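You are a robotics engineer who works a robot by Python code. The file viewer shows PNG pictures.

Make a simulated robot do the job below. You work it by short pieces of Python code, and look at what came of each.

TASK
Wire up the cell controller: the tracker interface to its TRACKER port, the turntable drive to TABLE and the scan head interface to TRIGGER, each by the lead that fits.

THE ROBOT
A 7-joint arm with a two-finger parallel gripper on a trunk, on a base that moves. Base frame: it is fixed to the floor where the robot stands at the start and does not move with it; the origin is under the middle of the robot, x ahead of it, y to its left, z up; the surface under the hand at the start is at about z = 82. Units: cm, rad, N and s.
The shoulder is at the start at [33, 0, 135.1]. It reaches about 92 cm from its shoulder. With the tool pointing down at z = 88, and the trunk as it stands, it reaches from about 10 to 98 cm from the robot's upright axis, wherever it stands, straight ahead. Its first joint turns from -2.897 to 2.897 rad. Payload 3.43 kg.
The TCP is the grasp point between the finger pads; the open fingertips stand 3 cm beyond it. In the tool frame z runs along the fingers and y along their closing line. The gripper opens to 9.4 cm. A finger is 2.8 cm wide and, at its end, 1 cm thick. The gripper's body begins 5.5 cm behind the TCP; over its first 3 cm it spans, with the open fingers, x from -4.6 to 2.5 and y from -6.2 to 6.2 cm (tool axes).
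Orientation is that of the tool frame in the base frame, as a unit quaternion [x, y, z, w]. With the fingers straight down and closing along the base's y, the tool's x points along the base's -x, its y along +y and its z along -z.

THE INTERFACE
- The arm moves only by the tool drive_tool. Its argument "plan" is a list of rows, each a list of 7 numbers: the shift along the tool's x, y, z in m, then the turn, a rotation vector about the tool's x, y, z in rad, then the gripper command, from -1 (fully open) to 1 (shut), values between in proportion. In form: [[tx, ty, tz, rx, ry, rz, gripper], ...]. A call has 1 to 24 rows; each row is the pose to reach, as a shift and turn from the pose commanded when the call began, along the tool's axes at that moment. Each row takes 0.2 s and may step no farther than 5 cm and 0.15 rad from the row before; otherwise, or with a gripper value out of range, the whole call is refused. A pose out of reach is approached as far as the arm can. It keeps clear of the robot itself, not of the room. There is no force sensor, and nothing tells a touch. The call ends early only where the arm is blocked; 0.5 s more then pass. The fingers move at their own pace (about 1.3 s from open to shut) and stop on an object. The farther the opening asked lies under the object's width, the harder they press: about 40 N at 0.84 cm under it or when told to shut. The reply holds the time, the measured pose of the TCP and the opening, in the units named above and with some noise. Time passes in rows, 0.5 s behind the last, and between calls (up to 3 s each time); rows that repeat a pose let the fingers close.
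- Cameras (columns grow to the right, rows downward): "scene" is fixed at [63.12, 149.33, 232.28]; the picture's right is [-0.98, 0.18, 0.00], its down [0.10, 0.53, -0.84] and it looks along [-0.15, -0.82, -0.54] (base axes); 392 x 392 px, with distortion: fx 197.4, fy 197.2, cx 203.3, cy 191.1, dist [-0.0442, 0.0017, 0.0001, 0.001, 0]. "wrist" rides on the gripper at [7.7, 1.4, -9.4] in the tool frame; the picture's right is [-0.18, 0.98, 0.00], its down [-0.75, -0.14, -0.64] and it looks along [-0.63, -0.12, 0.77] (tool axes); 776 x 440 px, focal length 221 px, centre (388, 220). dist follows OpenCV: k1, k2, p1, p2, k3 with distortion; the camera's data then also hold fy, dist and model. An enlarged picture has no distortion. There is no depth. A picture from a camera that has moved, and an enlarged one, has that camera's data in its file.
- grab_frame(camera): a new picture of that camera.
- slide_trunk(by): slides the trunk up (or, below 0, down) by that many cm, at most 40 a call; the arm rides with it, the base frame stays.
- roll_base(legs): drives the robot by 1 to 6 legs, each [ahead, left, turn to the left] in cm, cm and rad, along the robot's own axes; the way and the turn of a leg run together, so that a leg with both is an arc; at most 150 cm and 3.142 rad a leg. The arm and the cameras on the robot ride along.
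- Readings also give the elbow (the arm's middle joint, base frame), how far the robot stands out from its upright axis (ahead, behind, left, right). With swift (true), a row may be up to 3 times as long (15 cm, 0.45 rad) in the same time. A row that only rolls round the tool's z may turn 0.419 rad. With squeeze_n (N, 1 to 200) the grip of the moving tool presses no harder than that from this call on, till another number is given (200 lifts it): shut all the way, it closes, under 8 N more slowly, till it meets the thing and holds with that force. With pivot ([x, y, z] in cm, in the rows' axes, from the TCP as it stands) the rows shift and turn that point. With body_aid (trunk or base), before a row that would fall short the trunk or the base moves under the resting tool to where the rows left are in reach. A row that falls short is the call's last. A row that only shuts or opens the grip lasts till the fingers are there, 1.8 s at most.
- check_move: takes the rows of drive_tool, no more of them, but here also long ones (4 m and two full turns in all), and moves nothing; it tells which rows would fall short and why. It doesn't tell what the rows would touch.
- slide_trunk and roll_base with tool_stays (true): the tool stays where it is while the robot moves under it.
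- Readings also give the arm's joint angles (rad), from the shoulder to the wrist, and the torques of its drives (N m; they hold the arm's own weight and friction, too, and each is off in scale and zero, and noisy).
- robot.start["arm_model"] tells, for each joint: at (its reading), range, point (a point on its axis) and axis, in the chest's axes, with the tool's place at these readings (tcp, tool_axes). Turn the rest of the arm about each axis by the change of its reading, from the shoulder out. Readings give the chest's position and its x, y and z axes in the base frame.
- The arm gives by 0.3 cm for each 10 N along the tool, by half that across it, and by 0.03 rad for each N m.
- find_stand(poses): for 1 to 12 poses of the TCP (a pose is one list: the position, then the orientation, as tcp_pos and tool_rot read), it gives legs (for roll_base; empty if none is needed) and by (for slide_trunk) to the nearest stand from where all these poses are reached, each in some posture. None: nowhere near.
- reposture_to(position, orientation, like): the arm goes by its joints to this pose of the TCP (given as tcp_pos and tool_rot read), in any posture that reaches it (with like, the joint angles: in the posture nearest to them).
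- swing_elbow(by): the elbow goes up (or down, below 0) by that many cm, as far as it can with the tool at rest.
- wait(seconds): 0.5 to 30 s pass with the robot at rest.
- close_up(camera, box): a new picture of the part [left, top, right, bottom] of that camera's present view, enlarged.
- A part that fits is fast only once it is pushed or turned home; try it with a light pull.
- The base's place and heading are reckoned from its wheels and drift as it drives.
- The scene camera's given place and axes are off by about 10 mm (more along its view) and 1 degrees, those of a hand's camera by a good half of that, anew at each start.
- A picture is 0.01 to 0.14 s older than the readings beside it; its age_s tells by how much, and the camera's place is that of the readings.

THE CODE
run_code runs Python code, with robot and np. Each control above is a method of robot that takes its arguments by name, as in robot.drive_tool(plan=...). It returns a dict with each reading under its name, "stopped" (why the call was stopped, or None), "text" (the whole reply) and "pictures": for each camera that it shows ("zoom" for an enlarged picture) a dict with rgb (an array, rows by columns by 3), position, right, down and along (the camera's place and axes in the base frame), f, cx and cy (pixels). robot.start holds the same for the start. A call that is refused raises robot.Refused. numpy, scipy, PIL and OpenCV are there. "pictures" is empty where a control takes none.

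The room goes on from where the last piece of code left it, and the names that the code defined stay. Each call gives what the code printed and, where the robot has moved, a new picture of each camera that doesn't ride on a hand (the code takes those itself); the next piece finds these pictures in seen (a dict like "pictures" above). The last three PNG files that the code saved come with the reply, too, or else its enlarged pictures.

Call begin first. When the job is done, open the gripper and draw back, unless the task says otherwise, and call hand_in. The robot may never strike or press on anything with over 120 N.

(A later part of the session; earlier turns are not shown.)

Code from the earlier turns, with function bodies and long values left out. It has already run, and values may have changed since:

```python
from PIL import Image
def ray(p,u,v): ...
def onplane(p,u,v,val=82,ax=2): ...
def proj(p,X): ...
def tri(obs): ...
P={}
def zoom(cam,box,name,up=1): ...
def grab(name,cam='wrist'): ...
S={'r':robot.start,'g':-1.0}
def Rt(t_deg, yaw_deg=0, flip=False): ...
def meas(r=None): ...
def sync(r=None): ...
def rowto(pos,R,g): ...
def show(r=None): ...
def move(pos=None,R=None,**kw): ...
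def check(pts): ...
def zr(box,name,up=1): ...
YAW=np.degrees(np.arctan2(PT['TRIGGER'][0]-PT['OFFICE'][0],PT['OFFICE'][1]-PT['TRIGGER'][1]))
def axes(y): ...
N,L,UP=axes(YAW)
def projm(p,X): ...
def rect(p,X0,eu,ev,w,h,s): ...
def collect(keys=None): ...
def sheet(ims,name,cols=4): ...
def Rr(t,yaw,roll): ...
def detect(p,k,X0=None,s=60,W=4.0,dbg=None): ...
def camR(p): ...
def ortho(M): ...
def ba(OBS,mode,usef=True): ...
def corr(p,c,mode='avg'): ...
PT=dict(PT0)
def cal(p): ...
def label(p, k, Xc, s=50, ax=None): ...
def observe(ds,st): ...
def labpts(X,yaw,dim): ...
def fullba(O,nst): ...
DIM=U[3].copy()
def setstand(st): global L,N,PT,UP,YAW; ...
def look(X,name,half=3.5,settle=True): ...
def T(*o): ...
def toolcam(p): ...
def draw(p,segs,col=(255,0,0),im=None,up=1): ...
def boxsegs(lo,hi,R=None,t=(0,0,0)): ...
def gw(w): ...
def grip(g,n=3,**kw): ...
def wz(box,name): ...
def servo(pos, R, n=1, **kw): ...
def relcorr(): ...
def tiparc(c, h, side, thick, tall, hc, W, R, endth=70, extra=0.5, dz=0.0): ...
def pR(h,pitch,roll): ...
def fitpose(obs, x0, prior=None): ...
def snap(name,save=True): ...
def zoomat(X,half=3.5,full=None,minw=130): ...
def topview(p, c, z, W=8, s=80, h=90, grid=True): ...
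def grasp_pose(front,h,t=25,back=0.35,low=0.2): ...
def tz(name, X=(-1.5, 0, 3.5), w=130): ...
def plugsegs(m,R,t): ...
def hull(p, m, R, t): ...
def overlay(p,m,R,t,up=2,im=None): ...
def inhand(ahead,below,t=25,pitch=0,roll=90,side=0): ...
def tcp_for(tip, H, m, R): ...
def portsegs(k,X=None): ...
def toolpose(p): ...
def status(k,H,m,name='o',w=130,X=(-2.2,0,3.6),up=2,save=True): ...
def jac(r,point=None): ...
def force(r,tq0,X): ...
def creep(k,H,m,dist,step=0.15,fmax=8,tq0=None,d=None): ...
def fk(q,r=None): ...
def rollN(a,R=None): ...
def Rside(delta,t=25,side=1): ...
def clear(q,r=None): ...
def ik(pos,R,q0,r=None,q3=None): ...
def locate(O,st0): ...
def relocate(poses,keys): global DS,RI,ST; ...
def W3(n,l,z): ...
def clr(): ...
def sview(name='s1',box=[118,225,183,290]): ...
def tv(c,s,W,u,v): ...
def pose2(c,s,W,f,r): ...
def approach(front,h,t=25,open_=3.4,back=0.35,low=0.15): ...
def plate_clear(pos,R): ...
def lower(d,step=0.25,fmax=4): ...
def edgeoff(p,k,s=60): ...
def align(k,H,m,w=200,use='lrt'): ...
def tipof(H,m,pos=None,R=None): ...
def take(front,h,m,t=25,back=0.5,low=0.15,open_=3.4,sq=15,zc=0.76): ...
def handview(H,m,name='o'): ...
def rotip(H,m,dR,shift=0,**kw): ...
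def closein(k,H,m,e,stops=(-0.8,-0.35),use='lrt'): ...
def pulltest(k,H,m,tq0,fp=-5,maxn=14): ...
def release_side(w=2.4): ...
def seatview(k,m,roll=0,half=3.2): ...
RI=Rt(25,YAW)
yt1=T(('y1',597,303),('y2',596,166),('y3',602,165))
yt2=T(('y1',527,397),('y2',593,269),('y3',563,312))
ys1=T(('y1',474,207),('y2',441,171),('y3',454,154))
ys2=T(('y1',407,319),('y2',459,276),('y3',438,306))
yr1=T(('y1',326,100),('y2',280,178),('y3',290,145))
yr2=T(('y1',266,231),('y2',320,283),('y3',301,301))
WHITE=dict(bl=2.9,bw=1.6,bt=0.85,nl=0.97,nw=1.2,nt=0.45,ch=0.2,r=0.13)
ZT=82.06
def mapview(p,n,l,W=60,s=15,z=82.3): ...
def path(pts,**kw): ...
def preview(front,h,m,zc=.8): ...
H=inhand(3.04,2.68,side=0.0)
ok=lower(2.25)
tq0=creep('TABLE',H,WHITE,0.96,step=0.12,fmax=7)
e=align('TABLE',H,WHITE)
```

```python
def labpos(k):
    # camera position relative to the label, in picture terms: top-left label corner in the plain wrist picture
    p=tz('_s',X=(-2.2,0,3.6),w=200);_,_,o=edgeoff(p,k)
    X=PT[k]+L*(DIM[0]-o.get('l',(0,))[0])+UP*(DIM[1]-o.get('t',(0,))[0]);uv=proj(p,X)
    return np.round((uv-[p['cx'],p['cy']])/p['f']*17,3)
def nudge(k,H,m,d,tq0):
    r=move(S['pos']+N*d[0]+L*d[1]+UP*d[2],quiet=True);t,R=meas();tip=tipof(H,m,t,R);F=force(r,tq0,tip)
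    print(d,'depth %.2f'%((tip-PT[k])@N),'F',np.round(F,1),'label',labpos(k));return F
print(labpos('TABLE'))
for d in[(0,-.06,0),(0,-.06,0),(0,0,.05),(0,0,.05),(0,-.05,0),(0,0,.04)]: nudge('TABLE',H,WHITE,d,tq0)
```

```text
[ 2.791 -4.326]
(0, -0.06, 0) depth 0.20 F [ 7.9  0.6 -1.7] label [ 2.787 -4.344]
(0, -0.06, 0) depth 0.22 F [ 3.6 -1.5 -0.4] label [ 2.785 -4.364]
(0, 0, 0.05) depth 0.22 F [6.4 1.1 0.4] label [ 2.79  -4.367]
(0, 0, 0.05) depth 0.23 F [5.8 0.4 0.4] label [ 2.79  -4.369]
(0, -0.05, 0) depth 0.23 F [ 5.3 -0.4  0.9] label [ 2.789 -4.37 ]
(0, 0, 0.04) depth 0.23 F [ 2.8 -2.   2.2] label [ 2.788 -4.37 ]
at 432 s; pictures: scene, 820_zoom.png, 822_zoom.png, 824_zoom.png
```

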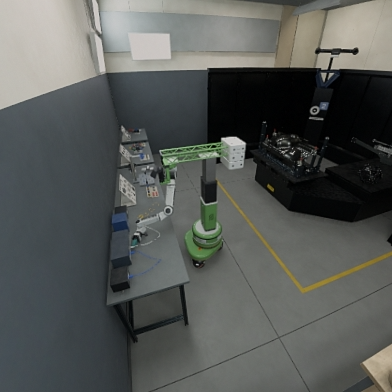

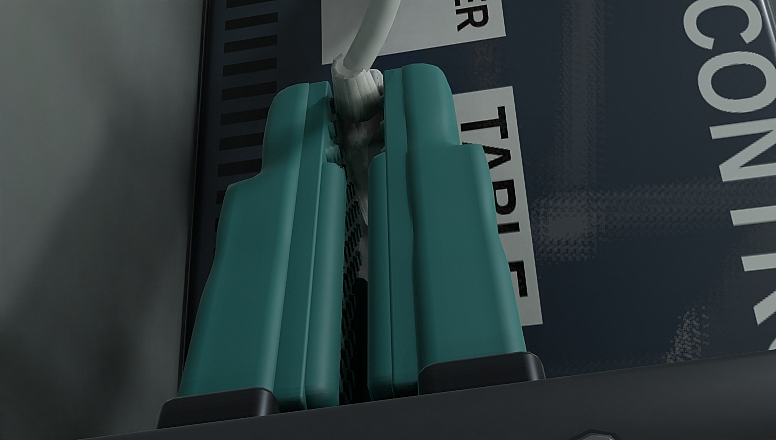

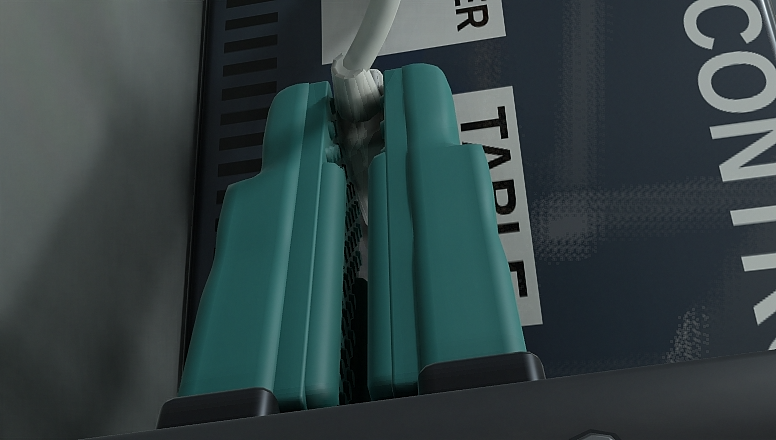

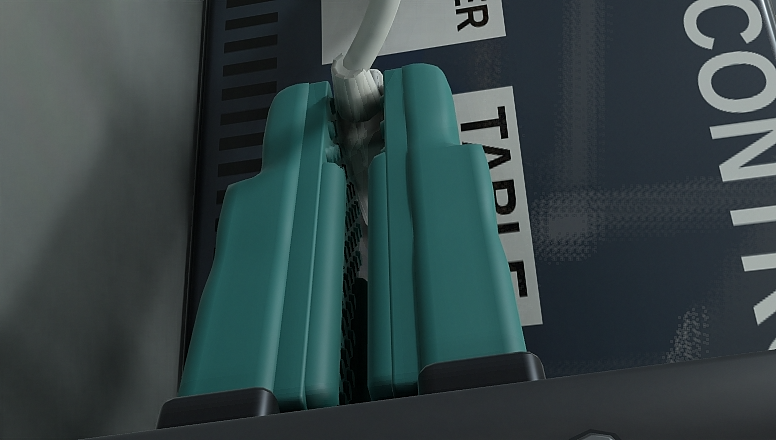

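```python
nudge('TABLE',H,WHITE,(0,.03,-.04),tq0)
for i in range(14):
    F=nudge('TABLE',H,WHITE,(0.12,0,0),tq0)
    if F[0]>22: break
e=align('TABLE',H,WHITE);status('TABLE',H,WHITE,w=160);
```

```text
(0, 0.03, -0.04) depth 0.23 F [7.1 1.1 0.4] label [ 2.791 -4.371]
(0.12, 0, 0) depth 0.22 F [ 7.3 -0.7  3.2] label [ 2.79  -4.371]
(0.12, 0, 0) depth 0.20 F [9.8 0.7 2.4] label [ 2.787 -4.405]
(0.12, 0, 0) depth 0.23 F [11.6  0.9  1.8] label [ 2.784 -4.432]
(0.12, 0, 0) depth 0.33 F [11.4 -1.7  2.5] label [ 2.779 -4.488]
(0.12, 0, 0) depth 0.42 F [15.6  0.6  1.3] label [ 2.779 -4.51 ]
(0.12, 0, 0) depth 0.78 F [13.4  0.4  1.8] label [ 2.777 -4.657]
(0.12, 0, 0) depth 0.89 F [13.1  1.1  0.4] label [ 2.77  -4.752]
(0.12, 0, 0) depth 0.90 F [15.1  0.9  1.6] label [ 2.772 -4.763]
(0.12, 0, 0) depth 0.90 F [18.1  1.5 -0.5] label [ 2.77  -4.766]
(0.12, 0, 0) depth 0.90 F [22.9  3.7 -2.1] label [ 2.77  -4.763]
tip rel real port [0.905 0.004 0.04 ] raw [ 0.905 -0.161  0.052] {'l': (0.172, 30), 'r': (0.157, 7), 't': (-0.012, 76)}
tip rel port N,L,U [ 0.905 -0.161  0.052] ypr [  0.932   1.27  177.409] w 0.8 tq [8.0, 13.22, -7.8, 11.47, 2.43, 4.24, 0.19]
at 437 s; pictures: scene, o.png
```

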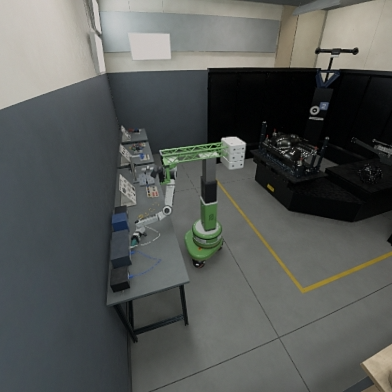

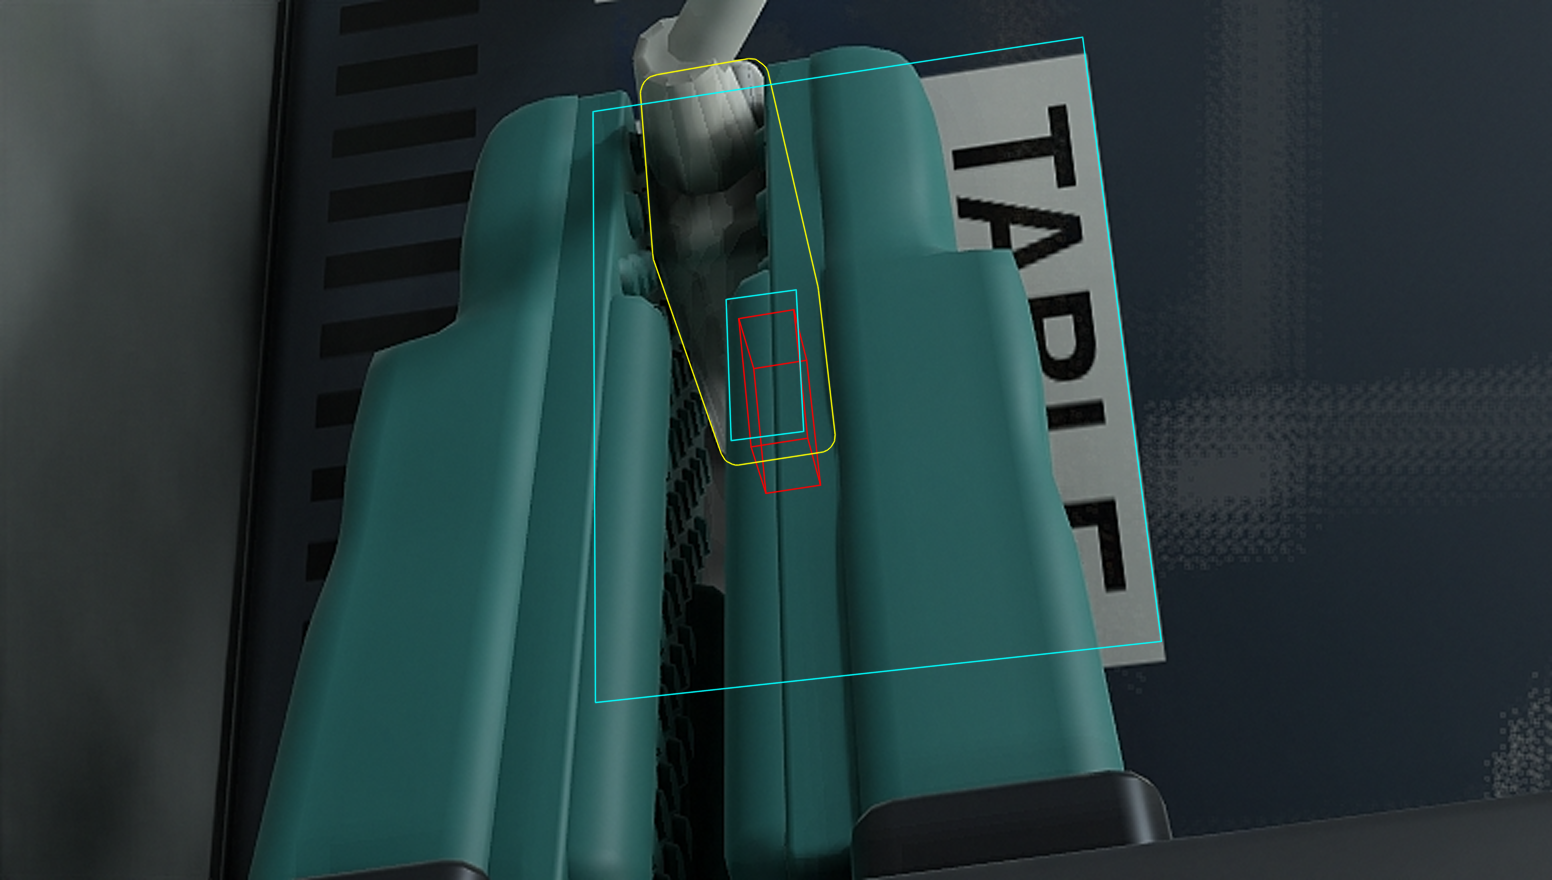

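```python
def pulltest(k,H,m,tq0,fp=-3,fpush=12):
    for i in range(14):
        F=nudge(k,H,m,(-0.3 if i<2 else -0.08,0,0),tq0)
        if F[0]<fp: break
    for i in range(10):
        F=nudge(k,H,m,(0.2,0,0),tq0)
        if F[0]>fpush: break
    nudge(k,H,m,(-0.35,0,0),tq0)
pulltest('TABLE',H,WHITE,tq0)
release_side(2.0)
a=tz('g1',w=260)['rgb'];Image.fromarray(a).save('o.png');sview(box=[118,195,193,270]);
```

```text
(-0.3, 0, 0) depth 0.90 F [13.2  1.5  1.7] label [ 2.774 -4.77 ]
(-0.3, 0, 0) depth 0.90 F [ 2.4 -2.9  4.8] label [ 2.773 -4.779]
(-0.08, 0, 0) depth 0.90 F [ 0.1 -2.8  5.2] label [ 2.773 -4.781]
(-0.08, 0, 0) depth 0.90 F [-0.4 -1.7  3.3] label [ 2.769 -4.785]
(-0.08, 0, 0) depth 0.89 F [-0.8 -2.7  3.4] label [ 2.769 -4.789]
(-0.08, 0, 0) depth 0.90 F [-3.6 -2.6  3.6] label [ 2.768 -4.79 ]
(0.2, 0, 0) depth 0.91 F [ 1.9 -2.1  2.5] label [ 2.77  -4.791]
(0.2, 0, 0) depth 0.90 F [ 4.9 -2.5  2.4] label [ 2.769 -4.784]
(0.2, 0, 0) depth 0.90 F [10.  -0.7  1.2] label [ 2.77  -4.779]
(0.2, 0, 0) depth 0.91 F [17.2 -1.   0. ] label [ 2.771 -4.768]
(-0.35, 0, 0) depth 0.89 F [ 8.3 -2.9  1.8] label [ 2.769 -4.772]
t 446.1 tcp [106.55   5.27  87.07] err [ 0.036 -0.049 -0.02 ] rerr [ 0.003  0.002 -0.001] w 1.95 q [-1.37   0.588  1.642  1.389  0.977 -1.292 -0.182] elb [69.83, -15.58, 103.81] stopped None
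at 446 s; pictures: scene, o.png, s1.png
```

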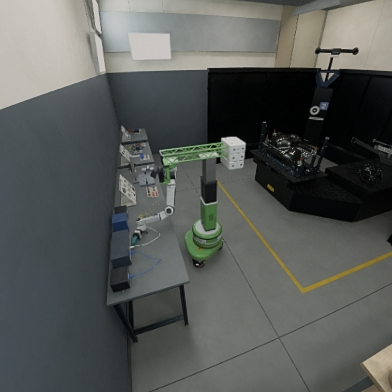

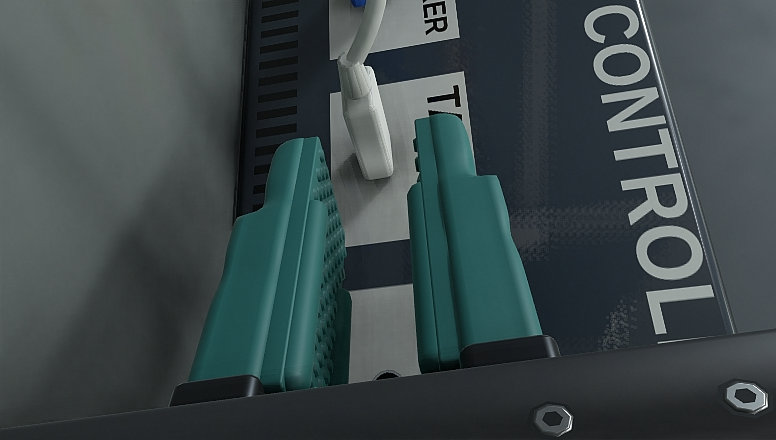

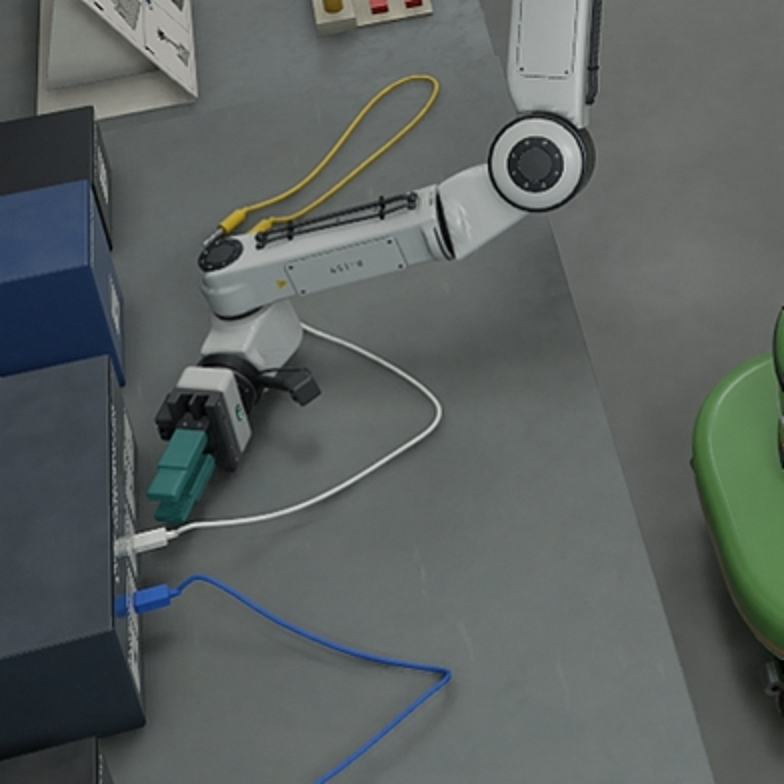

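```python
move(S['pos']-N*2+UP*1.5,step=0.7,quiet=True)
move(S['pos']-N*3+UP*7,step=1.5,quiet=True)
move(W3(98,-14,96),RI,step=2,astep=0.1,quiet=True);clr()
grip(gw(9),n=0,quiet=True)
move(W3(98,-38,100),Rt(15,YAW),step=2,astep=0.1,hold=1);clr()
p=cal(snap('gf'));Image.fromarray(mapview(p,92,-42,50,18)).save('o.png');sview(box=[118,190,193,265]);
```

```text
{'wrist': 27.2, 'fore': 19.3, 'elbow': 15.9, 'wN': 94.3}
t 457.0 tcp [102.06 -24.79 100.2 ] err [-0.088 -0.014  0.2  ] rerr [0.004 0.003 0.004] w 9.0 q [-1.384  0.677  1.412  2.145 -0.675 -1.869 -0.421] elb [69.87, -11.89, 106.47] stopped None
{'wrist': 33.4, 'fore': 23.1, 'elbow': 17.1, 'wN': 100.7}
at 457 s; pictures: scene, gf.png, o.png, s1.png
```

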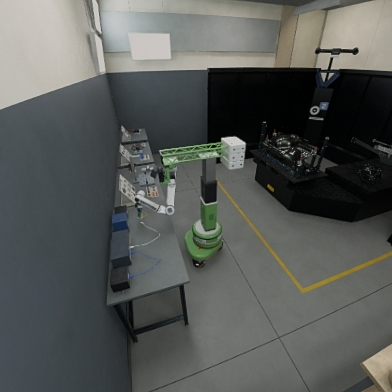

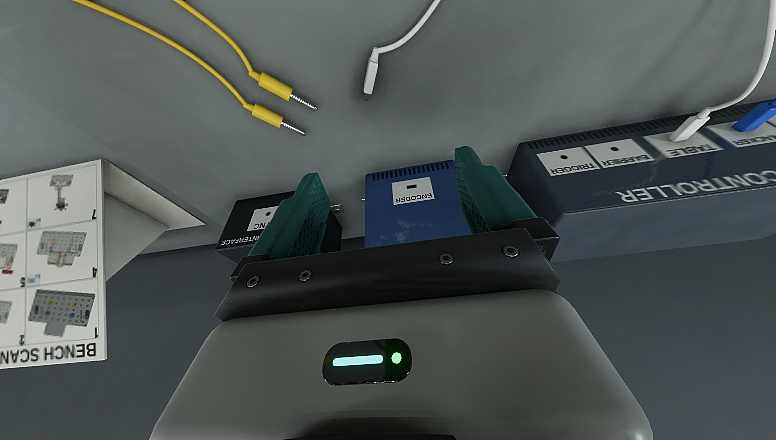

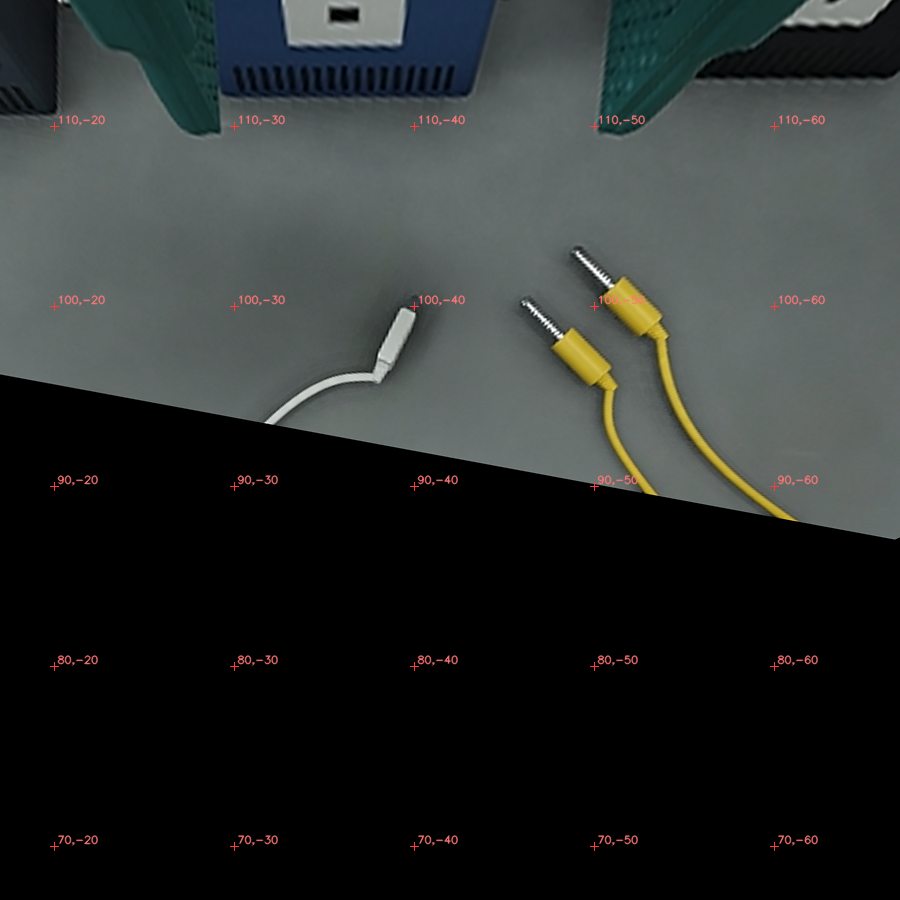

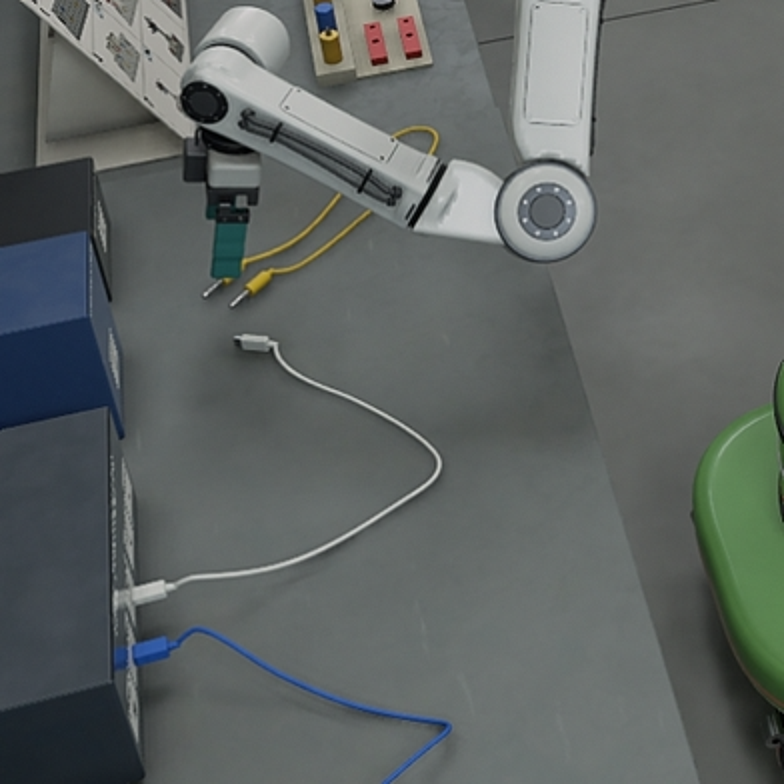

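```python
JACK=dict(bl=3.0,bw=1.4,bt=1.4,nl=3.0,nw=0.635,nt=0.635,ch=0.15,r=0.1)
hY1=np.degrees(np.arctan2(*(yt1-yr1)[1::-1]));hY2=np.degrees(np.arctan2(*(yt2-yr2)[1::-1]));print(hY1,hY2)
g1,R1=grasp_pose(ys1,hY1,25,0.5,0.15)
p1,Rp=grasp_pose(W3(86,-37,0),50,25,0.5,0.15)
check([(g1+UP*4,R1),(g1,R1),(g1+UP*1.5,R1),(p1+UP*1.5,Rp),(p1,Rp),(p1+UP*5,Rp)])
approach(ys1[:2],hY1,open_=3.0,back=0.5);clr()
a=tz('g1',w=160)['rgb']
grip(1.0,n=4,squeeze_n=15)
b=tz('g2',w=160)['rgb'];sheet([a,b],'sh',2)
```

```text
52.340829826516334 52.186136074549964
every row is in reach
t 463.3 tcp [101.75 -36.88  85.54] err [0.124 0.045 0.019] rerr [ 0.001 -0.001  0.001] w 2.97 q [-1.344  0.358  1.836  2.011  0.08  -1.794 -1.293] elb [69.11, -23.86, 99.72] stopped None
{'wrist': 16.8, 'fore': 12.8, 'elbow': 10.5, 'wN': 98.1}
t 466.0 tcp [101.57 -36.89  85.59] err [-0.056  0.035  0.069] rerr [ 0.001 -0.001  0.001] w 1.29 q [-1.346  0.358  1.838  2.012  0.08  -1.798 -1.293] elb [69.11, -23.86, 99.72] stopped None
at 466 s; pictures: scene, sh.png
```

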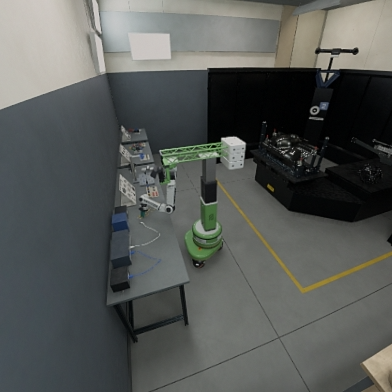

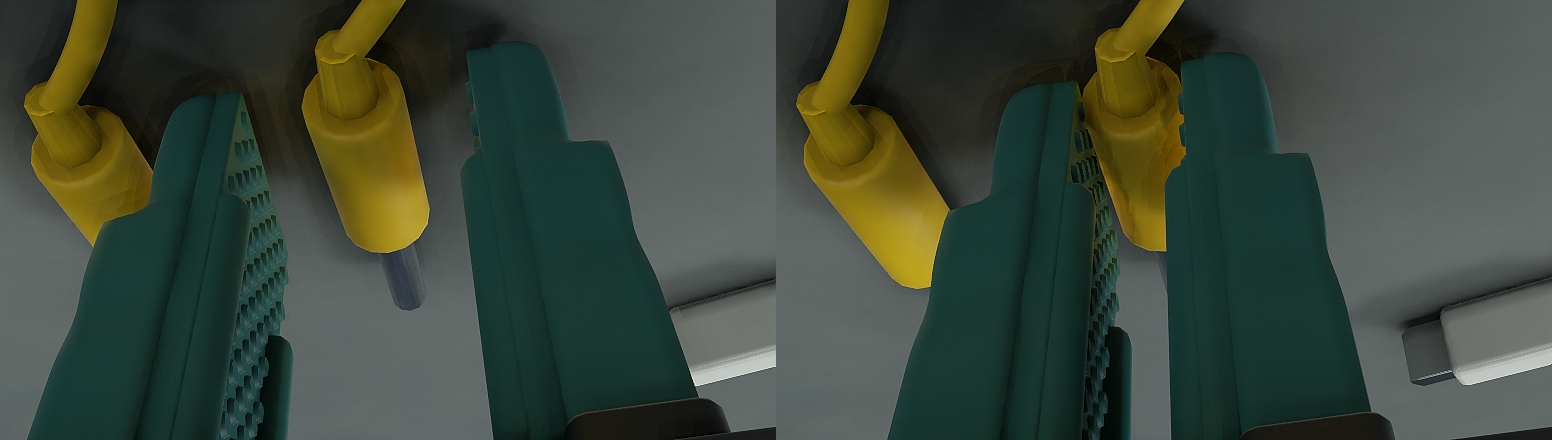

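```python
def park(front,h,z,w=3.0):
    p1,Rp=grasp_pose(front,h,25,0.5,0.15)
    move(S['pos']+UP*1.5,step=0.7,quiet=True)
    move(np.r_[p1[:2],z+1.5],Rp,step=1.0,astep=0.06,hold=1,quiet=True)
    move(np.r_[p1[:2],z+0.03],Rp,step=0.4,hold=1);clr()
    grip(gw(w),n=2,quiet=True)
    move(S['pos']+UP*4,step=1,quiet=True)
park(W3(86,-36,0),52,meas()[0][2])
move(W3(101,-48,92),Rt(20,45),step=2,hold=1)
c=np.r_[ys2[:2],0];p=look(c+UP*82.75,'y5',5)
Image.fromarray(topview(p,c,ZT+.7,10,80)).save('o.png');sview(box=[118,190,193,265]);
```

```text
t 472.1 tcp [ 88.04 -26.71  85.5 ] err [-0.079  0.055 -0.12 ] rerr [ 0.001  0.004 -0.001] w 1.29 q [-1.787  0.827  2.323  2.293 -0.134 -1.628 -1.518] elb [58.95, -10.64, 107.9] stopped None
{'wrist': 16.9, 'fore': 18.3, 'elbow': 18.6, 'wN': 88.0}
t 477.4 tcp [106.34 -34.43  91.84] err [-0.097 -0.135 -0.16 ] rerr [-0.001  0.     0.   ] w 2.96 q [-1.04   0.496  1.435  1.99  -0.194 -1.878 -1.154] elb [75.16, -20.38, 102.29] stopped None
at 478 s; pictures: scene, y5.png, o.png, s1.png
```

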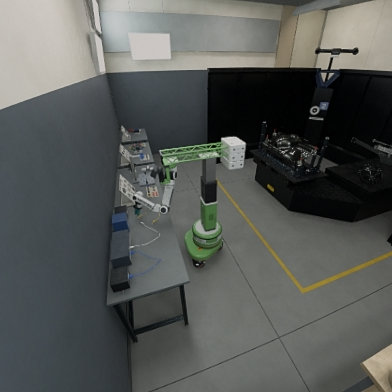

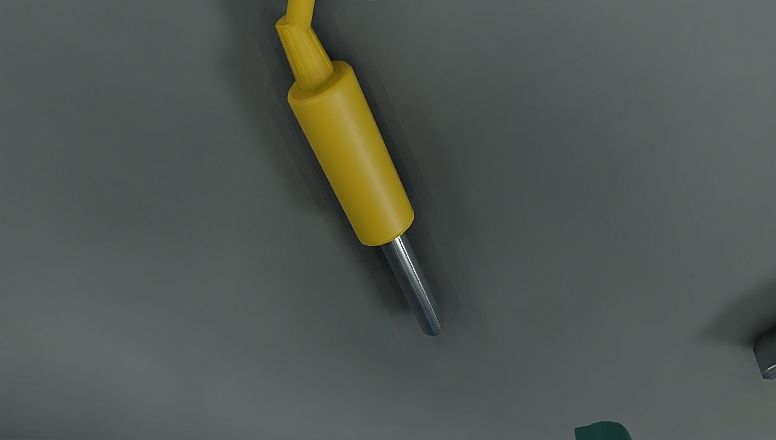

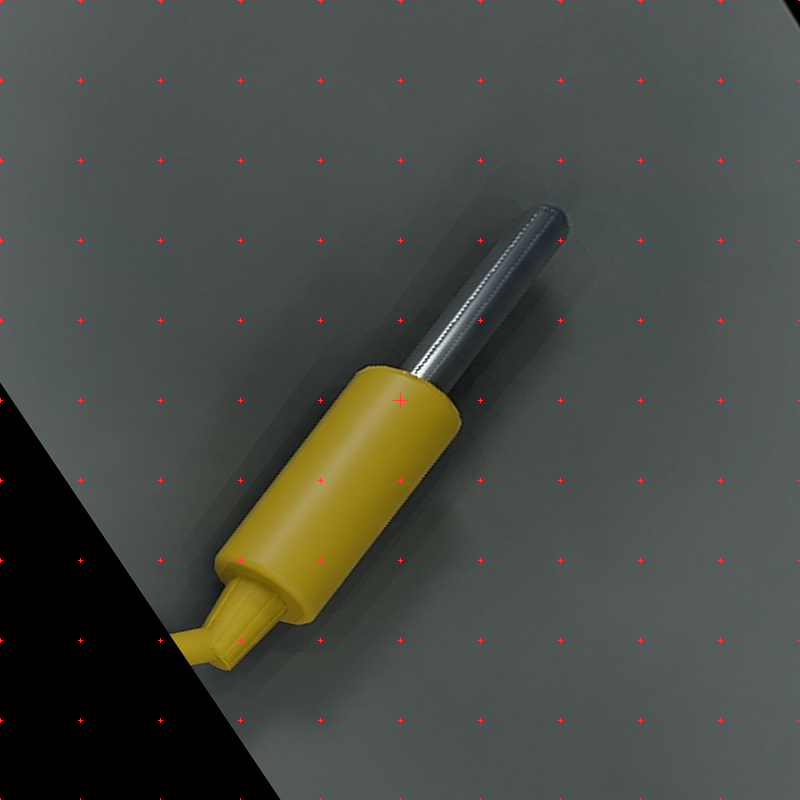

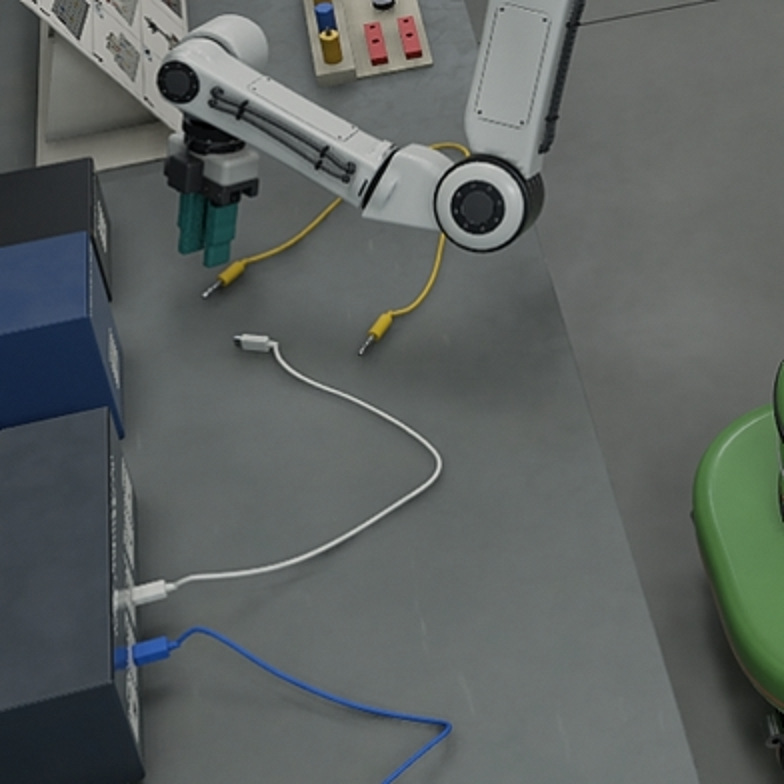

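```python
fY,hY=pose2(c,80,10,(410,395),(264,590))
approach(fY,hY,open_=3.0,back=0.5)
grip(1.0,n=4,squeeze_n=15)
park(W3(89,-42,0),52,meas()[0][2])
grip(gw(4),n=0,quiet=True)
move(W3(101,-39,92),Rt(12,-12),step=2,hold=1);clr()
c=W3(98.5,-39,0);p=look(c+UP*82.8,'w6',4)
Image.fromarray(topview(p,c,ZT+1.55,10,80)).save('o.png');sview(box=[118,190,193,265]);
```

```text
front [106.686 -36.825] heading 53.2 len 3.05
t 481.1 tcp [105.02 -39.29  85.64] err [ 0.154 -0.035  0.119] rerr [ 0.005 -0.001 -0.001] w 2.96 q [-0.991  0.375  1.559  1.897  0.059 -1.815 -1.365] elb [73.74, -25.0, 100.22] stopped None
t 484.2 tcp [105.02 -39.32  85.64] err [ 0.154 -0.065  0.119] rerr [ 0.004 -0.001 -0.002] w 1.3 q [-0.988  0.386  1.559  1.895  0.045 -1.815 -1.374] elb [73.93, -24.67, 100.54] stopped None
t 490.2 tcp [ 91.92 -32.29  85.58] err [ 0.037  0.029 -0.09 ] rerr [0.004 0.001 0.001] w 1.3 q [-1.545  0.7    2.211  2.225 -0.106 -1.766 -1.599] elb [65.32, -13.08, 104.93] stopped None
{'wrist': 17.0, 'fore': 16.5, 'elbow': 15.7, 'wN': 91.7}
t 496.3 tcp [105.25 -25.49  92.04] err [-0.003 -0.117  0.04 ] rerr [-0.002 -0.002 -0.   ] w 3.99 q [-1.237  1.059  1.777  1.838 -0.956 -1.328 -0.339] elb [74.62, -4.78, 115.74] stopped None
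{'wrist': 25.7, 'fore': 26.5, 'elbow': 26.7, 'wN': 107.5}
at 497 s; pictures: scene, w6.png, o.png, s1.png
```

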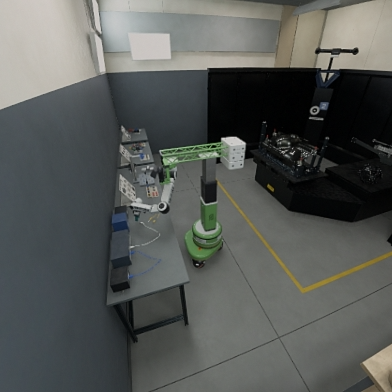

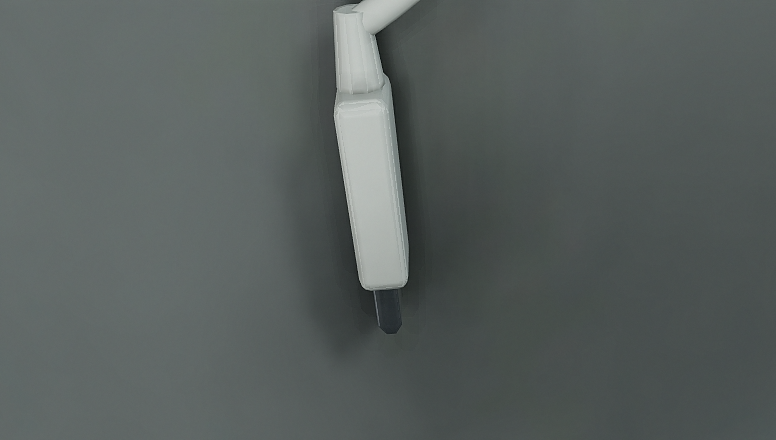

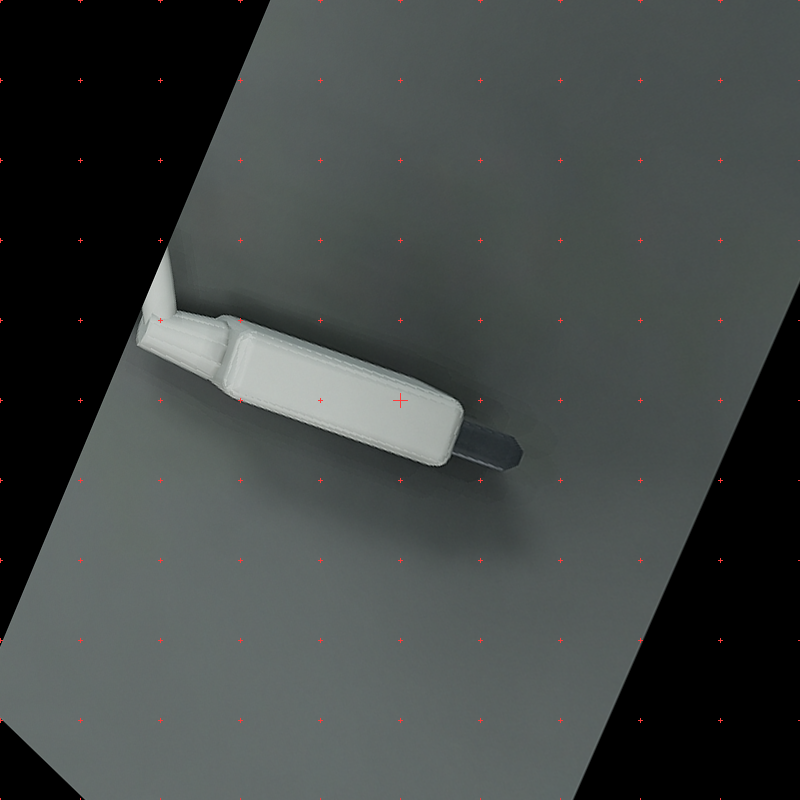

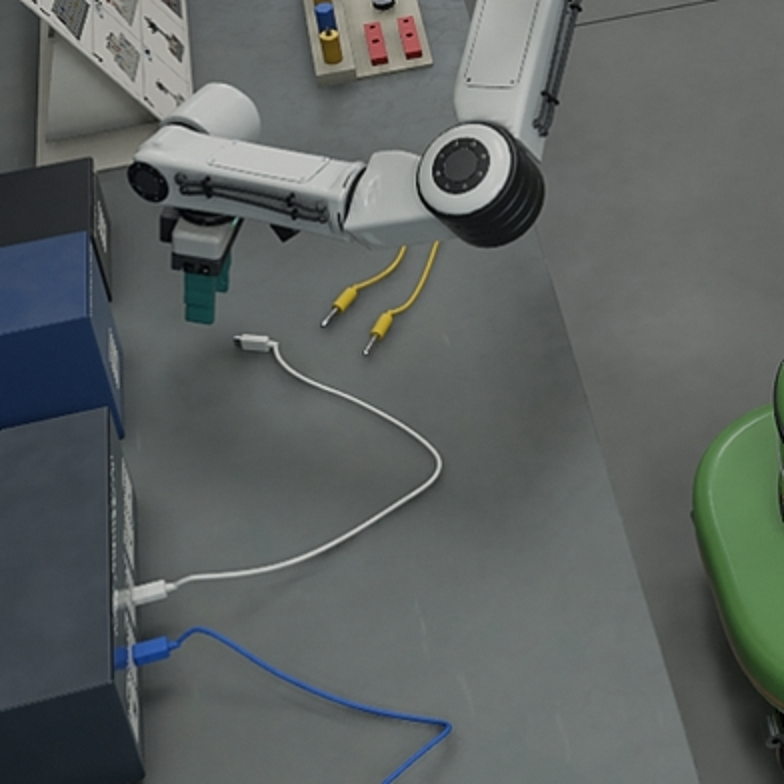

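```python
fW,hW=pose2(c,80,10,(456,437),(236,361))
approach(fW,hW,open_=2.8,back=0.5,low=0.15);clr()
p1,ah,sd,be=preview(fW,hW,WHITE)
a=overlay(toolcam(p1),WHITE,*inhand(ah,be,side=sd),up=3);Image.fromarray(a[:1000,700:1650]).save('o.png')
```

```text
front [103.475 -26.164] heading -19.1 len 2.91
t 501.1 tcp [100.58 -25.04  85.46] err [-0.025  0.133 -0.061] rerr [-0.    -0.001 -0.001] w 2.79 q [-1.538  0.983  2.039  1.894 -0.803 -0.956 -0.127] elb [65.01, -4.91, 112.62] stopped None
{'wrist': 17.7, 'fore': 19.5, 'elbow': 23.6, 'wN': 98.3}
3.053889299966499 -0.07269240001640953 2.6153312453927526
at 501 s; pictures: scene, o.png
```

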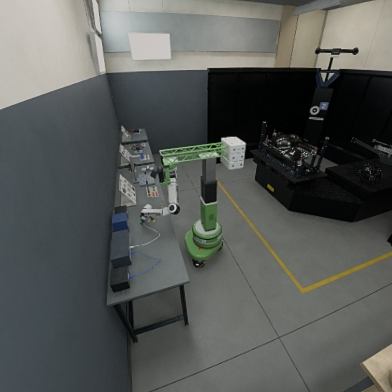

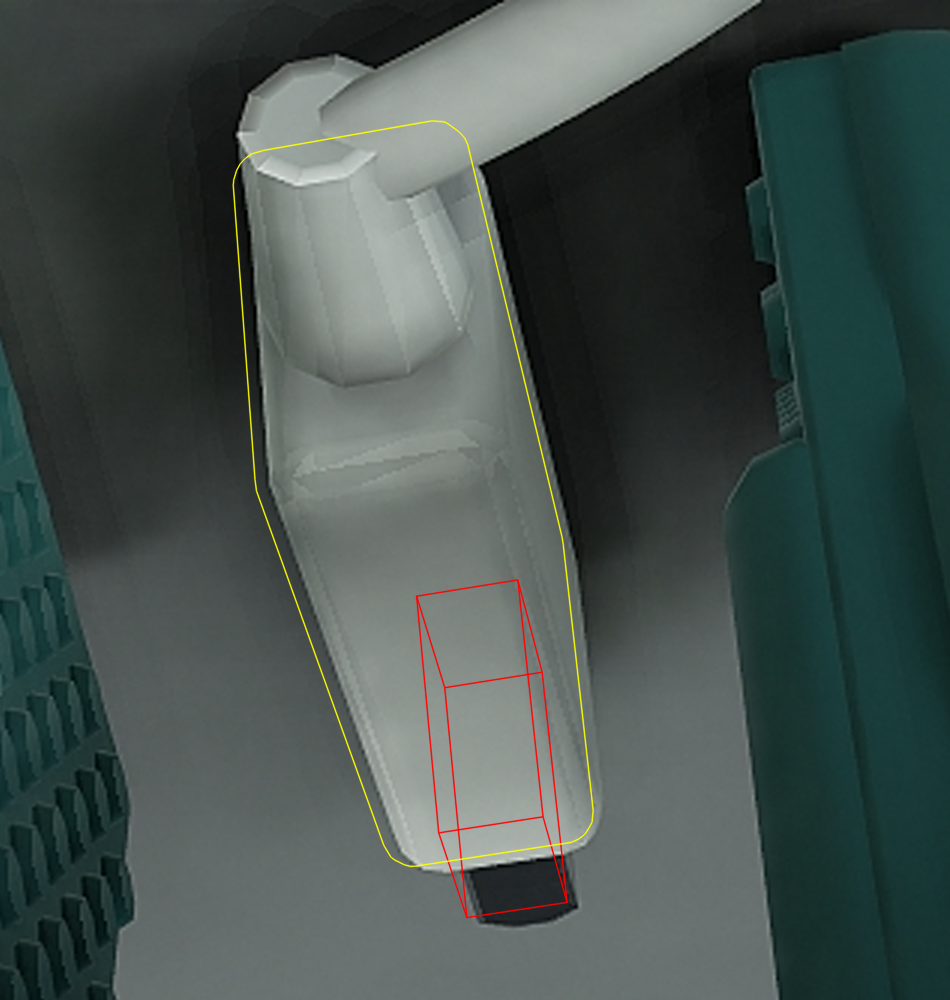

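```python
grip(1.0,n=4,squeeze_n=30)
move(S['pos']+UP*1.2,step=0.4,hold=1)
p2=tz('g2',X=(-1.3,0,3.4),w=130)
H=inhand(3.06,2.61,side=0.01)
a=overlay(toolcam(p1),WHITE,*inhand(3.06,2.59,side=sd+.05),up=3);b=overlay(toolcam(p2),WHITE,*H,up=3)
sheet([a[:1000,800:1550],b[:1000,800:1550]],'sh',2)
move(W3(98,-37,93),RI,step=1.2,astep=0.08);clr()
RS=Rside(2.6);pre=tcp_for(PT['ENC']-N*2.0,H,WHITE,RS);print(pre@N,pre@L,plate_clear(pre,RS))
for q3 in(0,.6,1.2,1.8):
    q,e=ik(pre+N*3,RS,np.array([-.3,.3,q3,1.5,1.3,-1.5,0.]),None,q3);print(np.round(q,2),round(e,2),{k:float(v) for k,v in clear(q).items()})
p=P['gf'];X=onplane(cal(p),206,222,ZT);print('sign corner',X@N,X@L);X=onplane(cal(p),104,159,ZT);print(X@N,X@L)
```

```text
t 503.3 tcp [100.6  -25.05  85.49] err [-0.005  0.123 -0.031] rerr [-0.     0.001  0.001] w 0.77 q [-1.536  0.984  2.037  1.894 -0.805 -0.958 -0.127] elb [65.22, -5.41, 112.72] stopped None
t 504.5 tcp [100.65 -25.28  86.81] err [ 0.045 -0.107  0.089] rerr [-0.     0.001  0.001] w 0.77 q [-1.538  0.997  2.021  1.927 -0.813 -0.986 -0.141] elb [65.46, -5.01, 113.08] stopped None
t 506.1 tcp [102.03 -23.76  93.12] err [0.014 0.025 0.12 ] rerr [-0.002  0.002 -0.001] w 0.77 q [-1.546  0.89   1.82   2.1   -0.625 -1.36  -0.597] elb [65.34, -7.19, 110.54] stopped None
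{'wrist': 24.9, 'fore': 23.2, 'elbow': 21.5, 'wN': 98.7}
105.57835347200958 -38.79036754351546 0.35
[ 0.31  0.18  0.    1.36  1.53 -1.45 -0.02] 0.0 {'wrist': 1.9, 'fore': 9.1, 'elbow': 9.7, 'wN': 104.3}
[-0.16  0.21  0.6   1.36  1.41 -1.56 -0.04] 0.0 {'wrist': 1.9, 'fore': 9.1, 'elbow': 9.9, 'wN': 104.5}
[-0.53  0.36  1.2   1.35  1.17 -1.75 -0.09] 0.0 {'wrist': 1.7, 'fore': 9.3, 'elbow': 11.3, 'wN': 105.0}
[-0.54  0.7   1.69  1.28  0.64 -2.01 -0.35] 0.32 {'wrist': 0.9, 'fore': 9.8, 'elbow': 16.9, 'wN': 107.2}
sign corner 117.15360139860817 -76.77738907107161
101.15077977175234 -77.47139601025768
at 506 s; pictures: scene, sh.png
```

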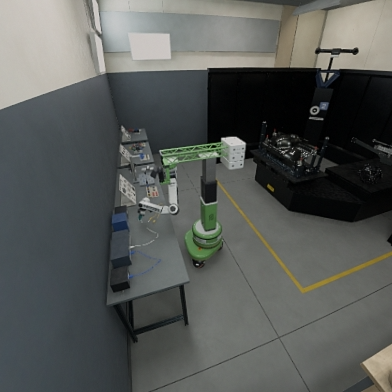

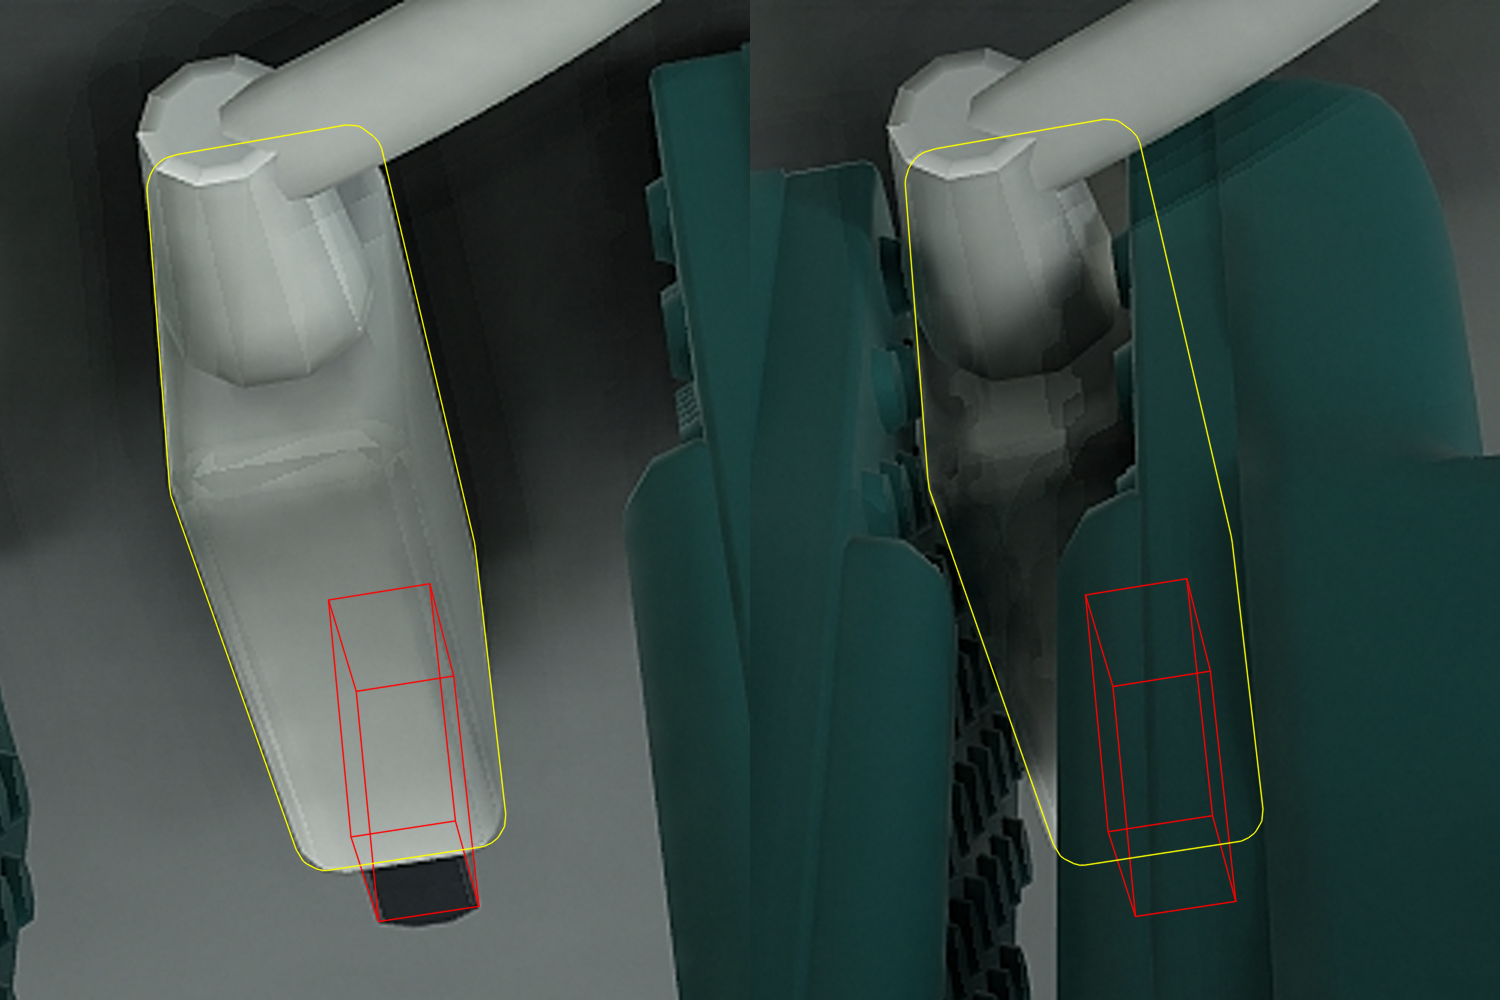

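```python
H=inhand(3.06,2.60,side=0.01)
r=robot.swing_elbow(by=-11);S['r']=r;show();clr()
check([(W3(99,-37,93.5),rollN(45)),(W3(101,-38,93),RS),(pre+UP*2.5,RS),(pre,RS),(pre+N*4,RS)])
move(W3(99,-37,93.5),rollN(45),step=1.5,astep=0.08);clr()
move(W3(101,-38,93),RS,step=1.5,astep=0.08,hold=1);clr()
move(pre+UP*2.5,RS,step=1,hold=1);clr()
sview(box=[112,180,187,255]);handview(H,WHITE)
```

```text
t 507.6 tcp [102.06 -23.74  93.09] err [0.039 0.036 0.048] rerr [ 0.001 -0.001 -0.002] w 0.77 q [-1.883  0.386  1.733  2.14  -0.403 -1.599 -0.059] elb [62.12, -21.64, 100.04] stopped None
{'wrist': 25.5, 'fore': 15.8, 'elbow': 11.0, 'wN': 93.9}
every row is in reach
t 509.9 tcp [102.99 -23.66  93.39] err [-0.017 -0.006 -0.11 ] rerr [ 0.002 -0.002 -0.   ] w 0.77 q [-1.461  0.469  1.855  2.176  0.442 -1.874 -0.11 ] elb [67.67, -19.75, 101.03] stopped None
{'wrist': 19.2, 'fore': 15.5, 'elbow': 12.0, 'wN': 95.2}
t 512.5 tcp [105.21 -24.37  92.91] err [ 0.088  0.012 -0.09 ] rerr [ 0.005 -0.003 -0.004] w 0.77 q [-1.407  0.223  1.967  1.834  1.351 -1.745  0.166] elb [68.32, -29.06, 98.26] stopped None
{'wrist': 7.6, 'fore': 10.7, 'elbow': 9.0, 'wN': 96.7}
t 514.2 tcp [109.74 -24.53  89.24] err [-0.024  0.033  0.031] rerr [ 0.003 -0.003 -0.001] w 0.77 q [-1.662 -0.229  1.77   1.571  1.735 -1.243  0.059] elb [69.97, -43.66, 98.55] stopped None
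{'wrist': 4.2, 'fore': 10.2, 'elbow': 9.6, 'wN': 100.9}
at 514 s; pictures: scene, s1.png, o.png
```

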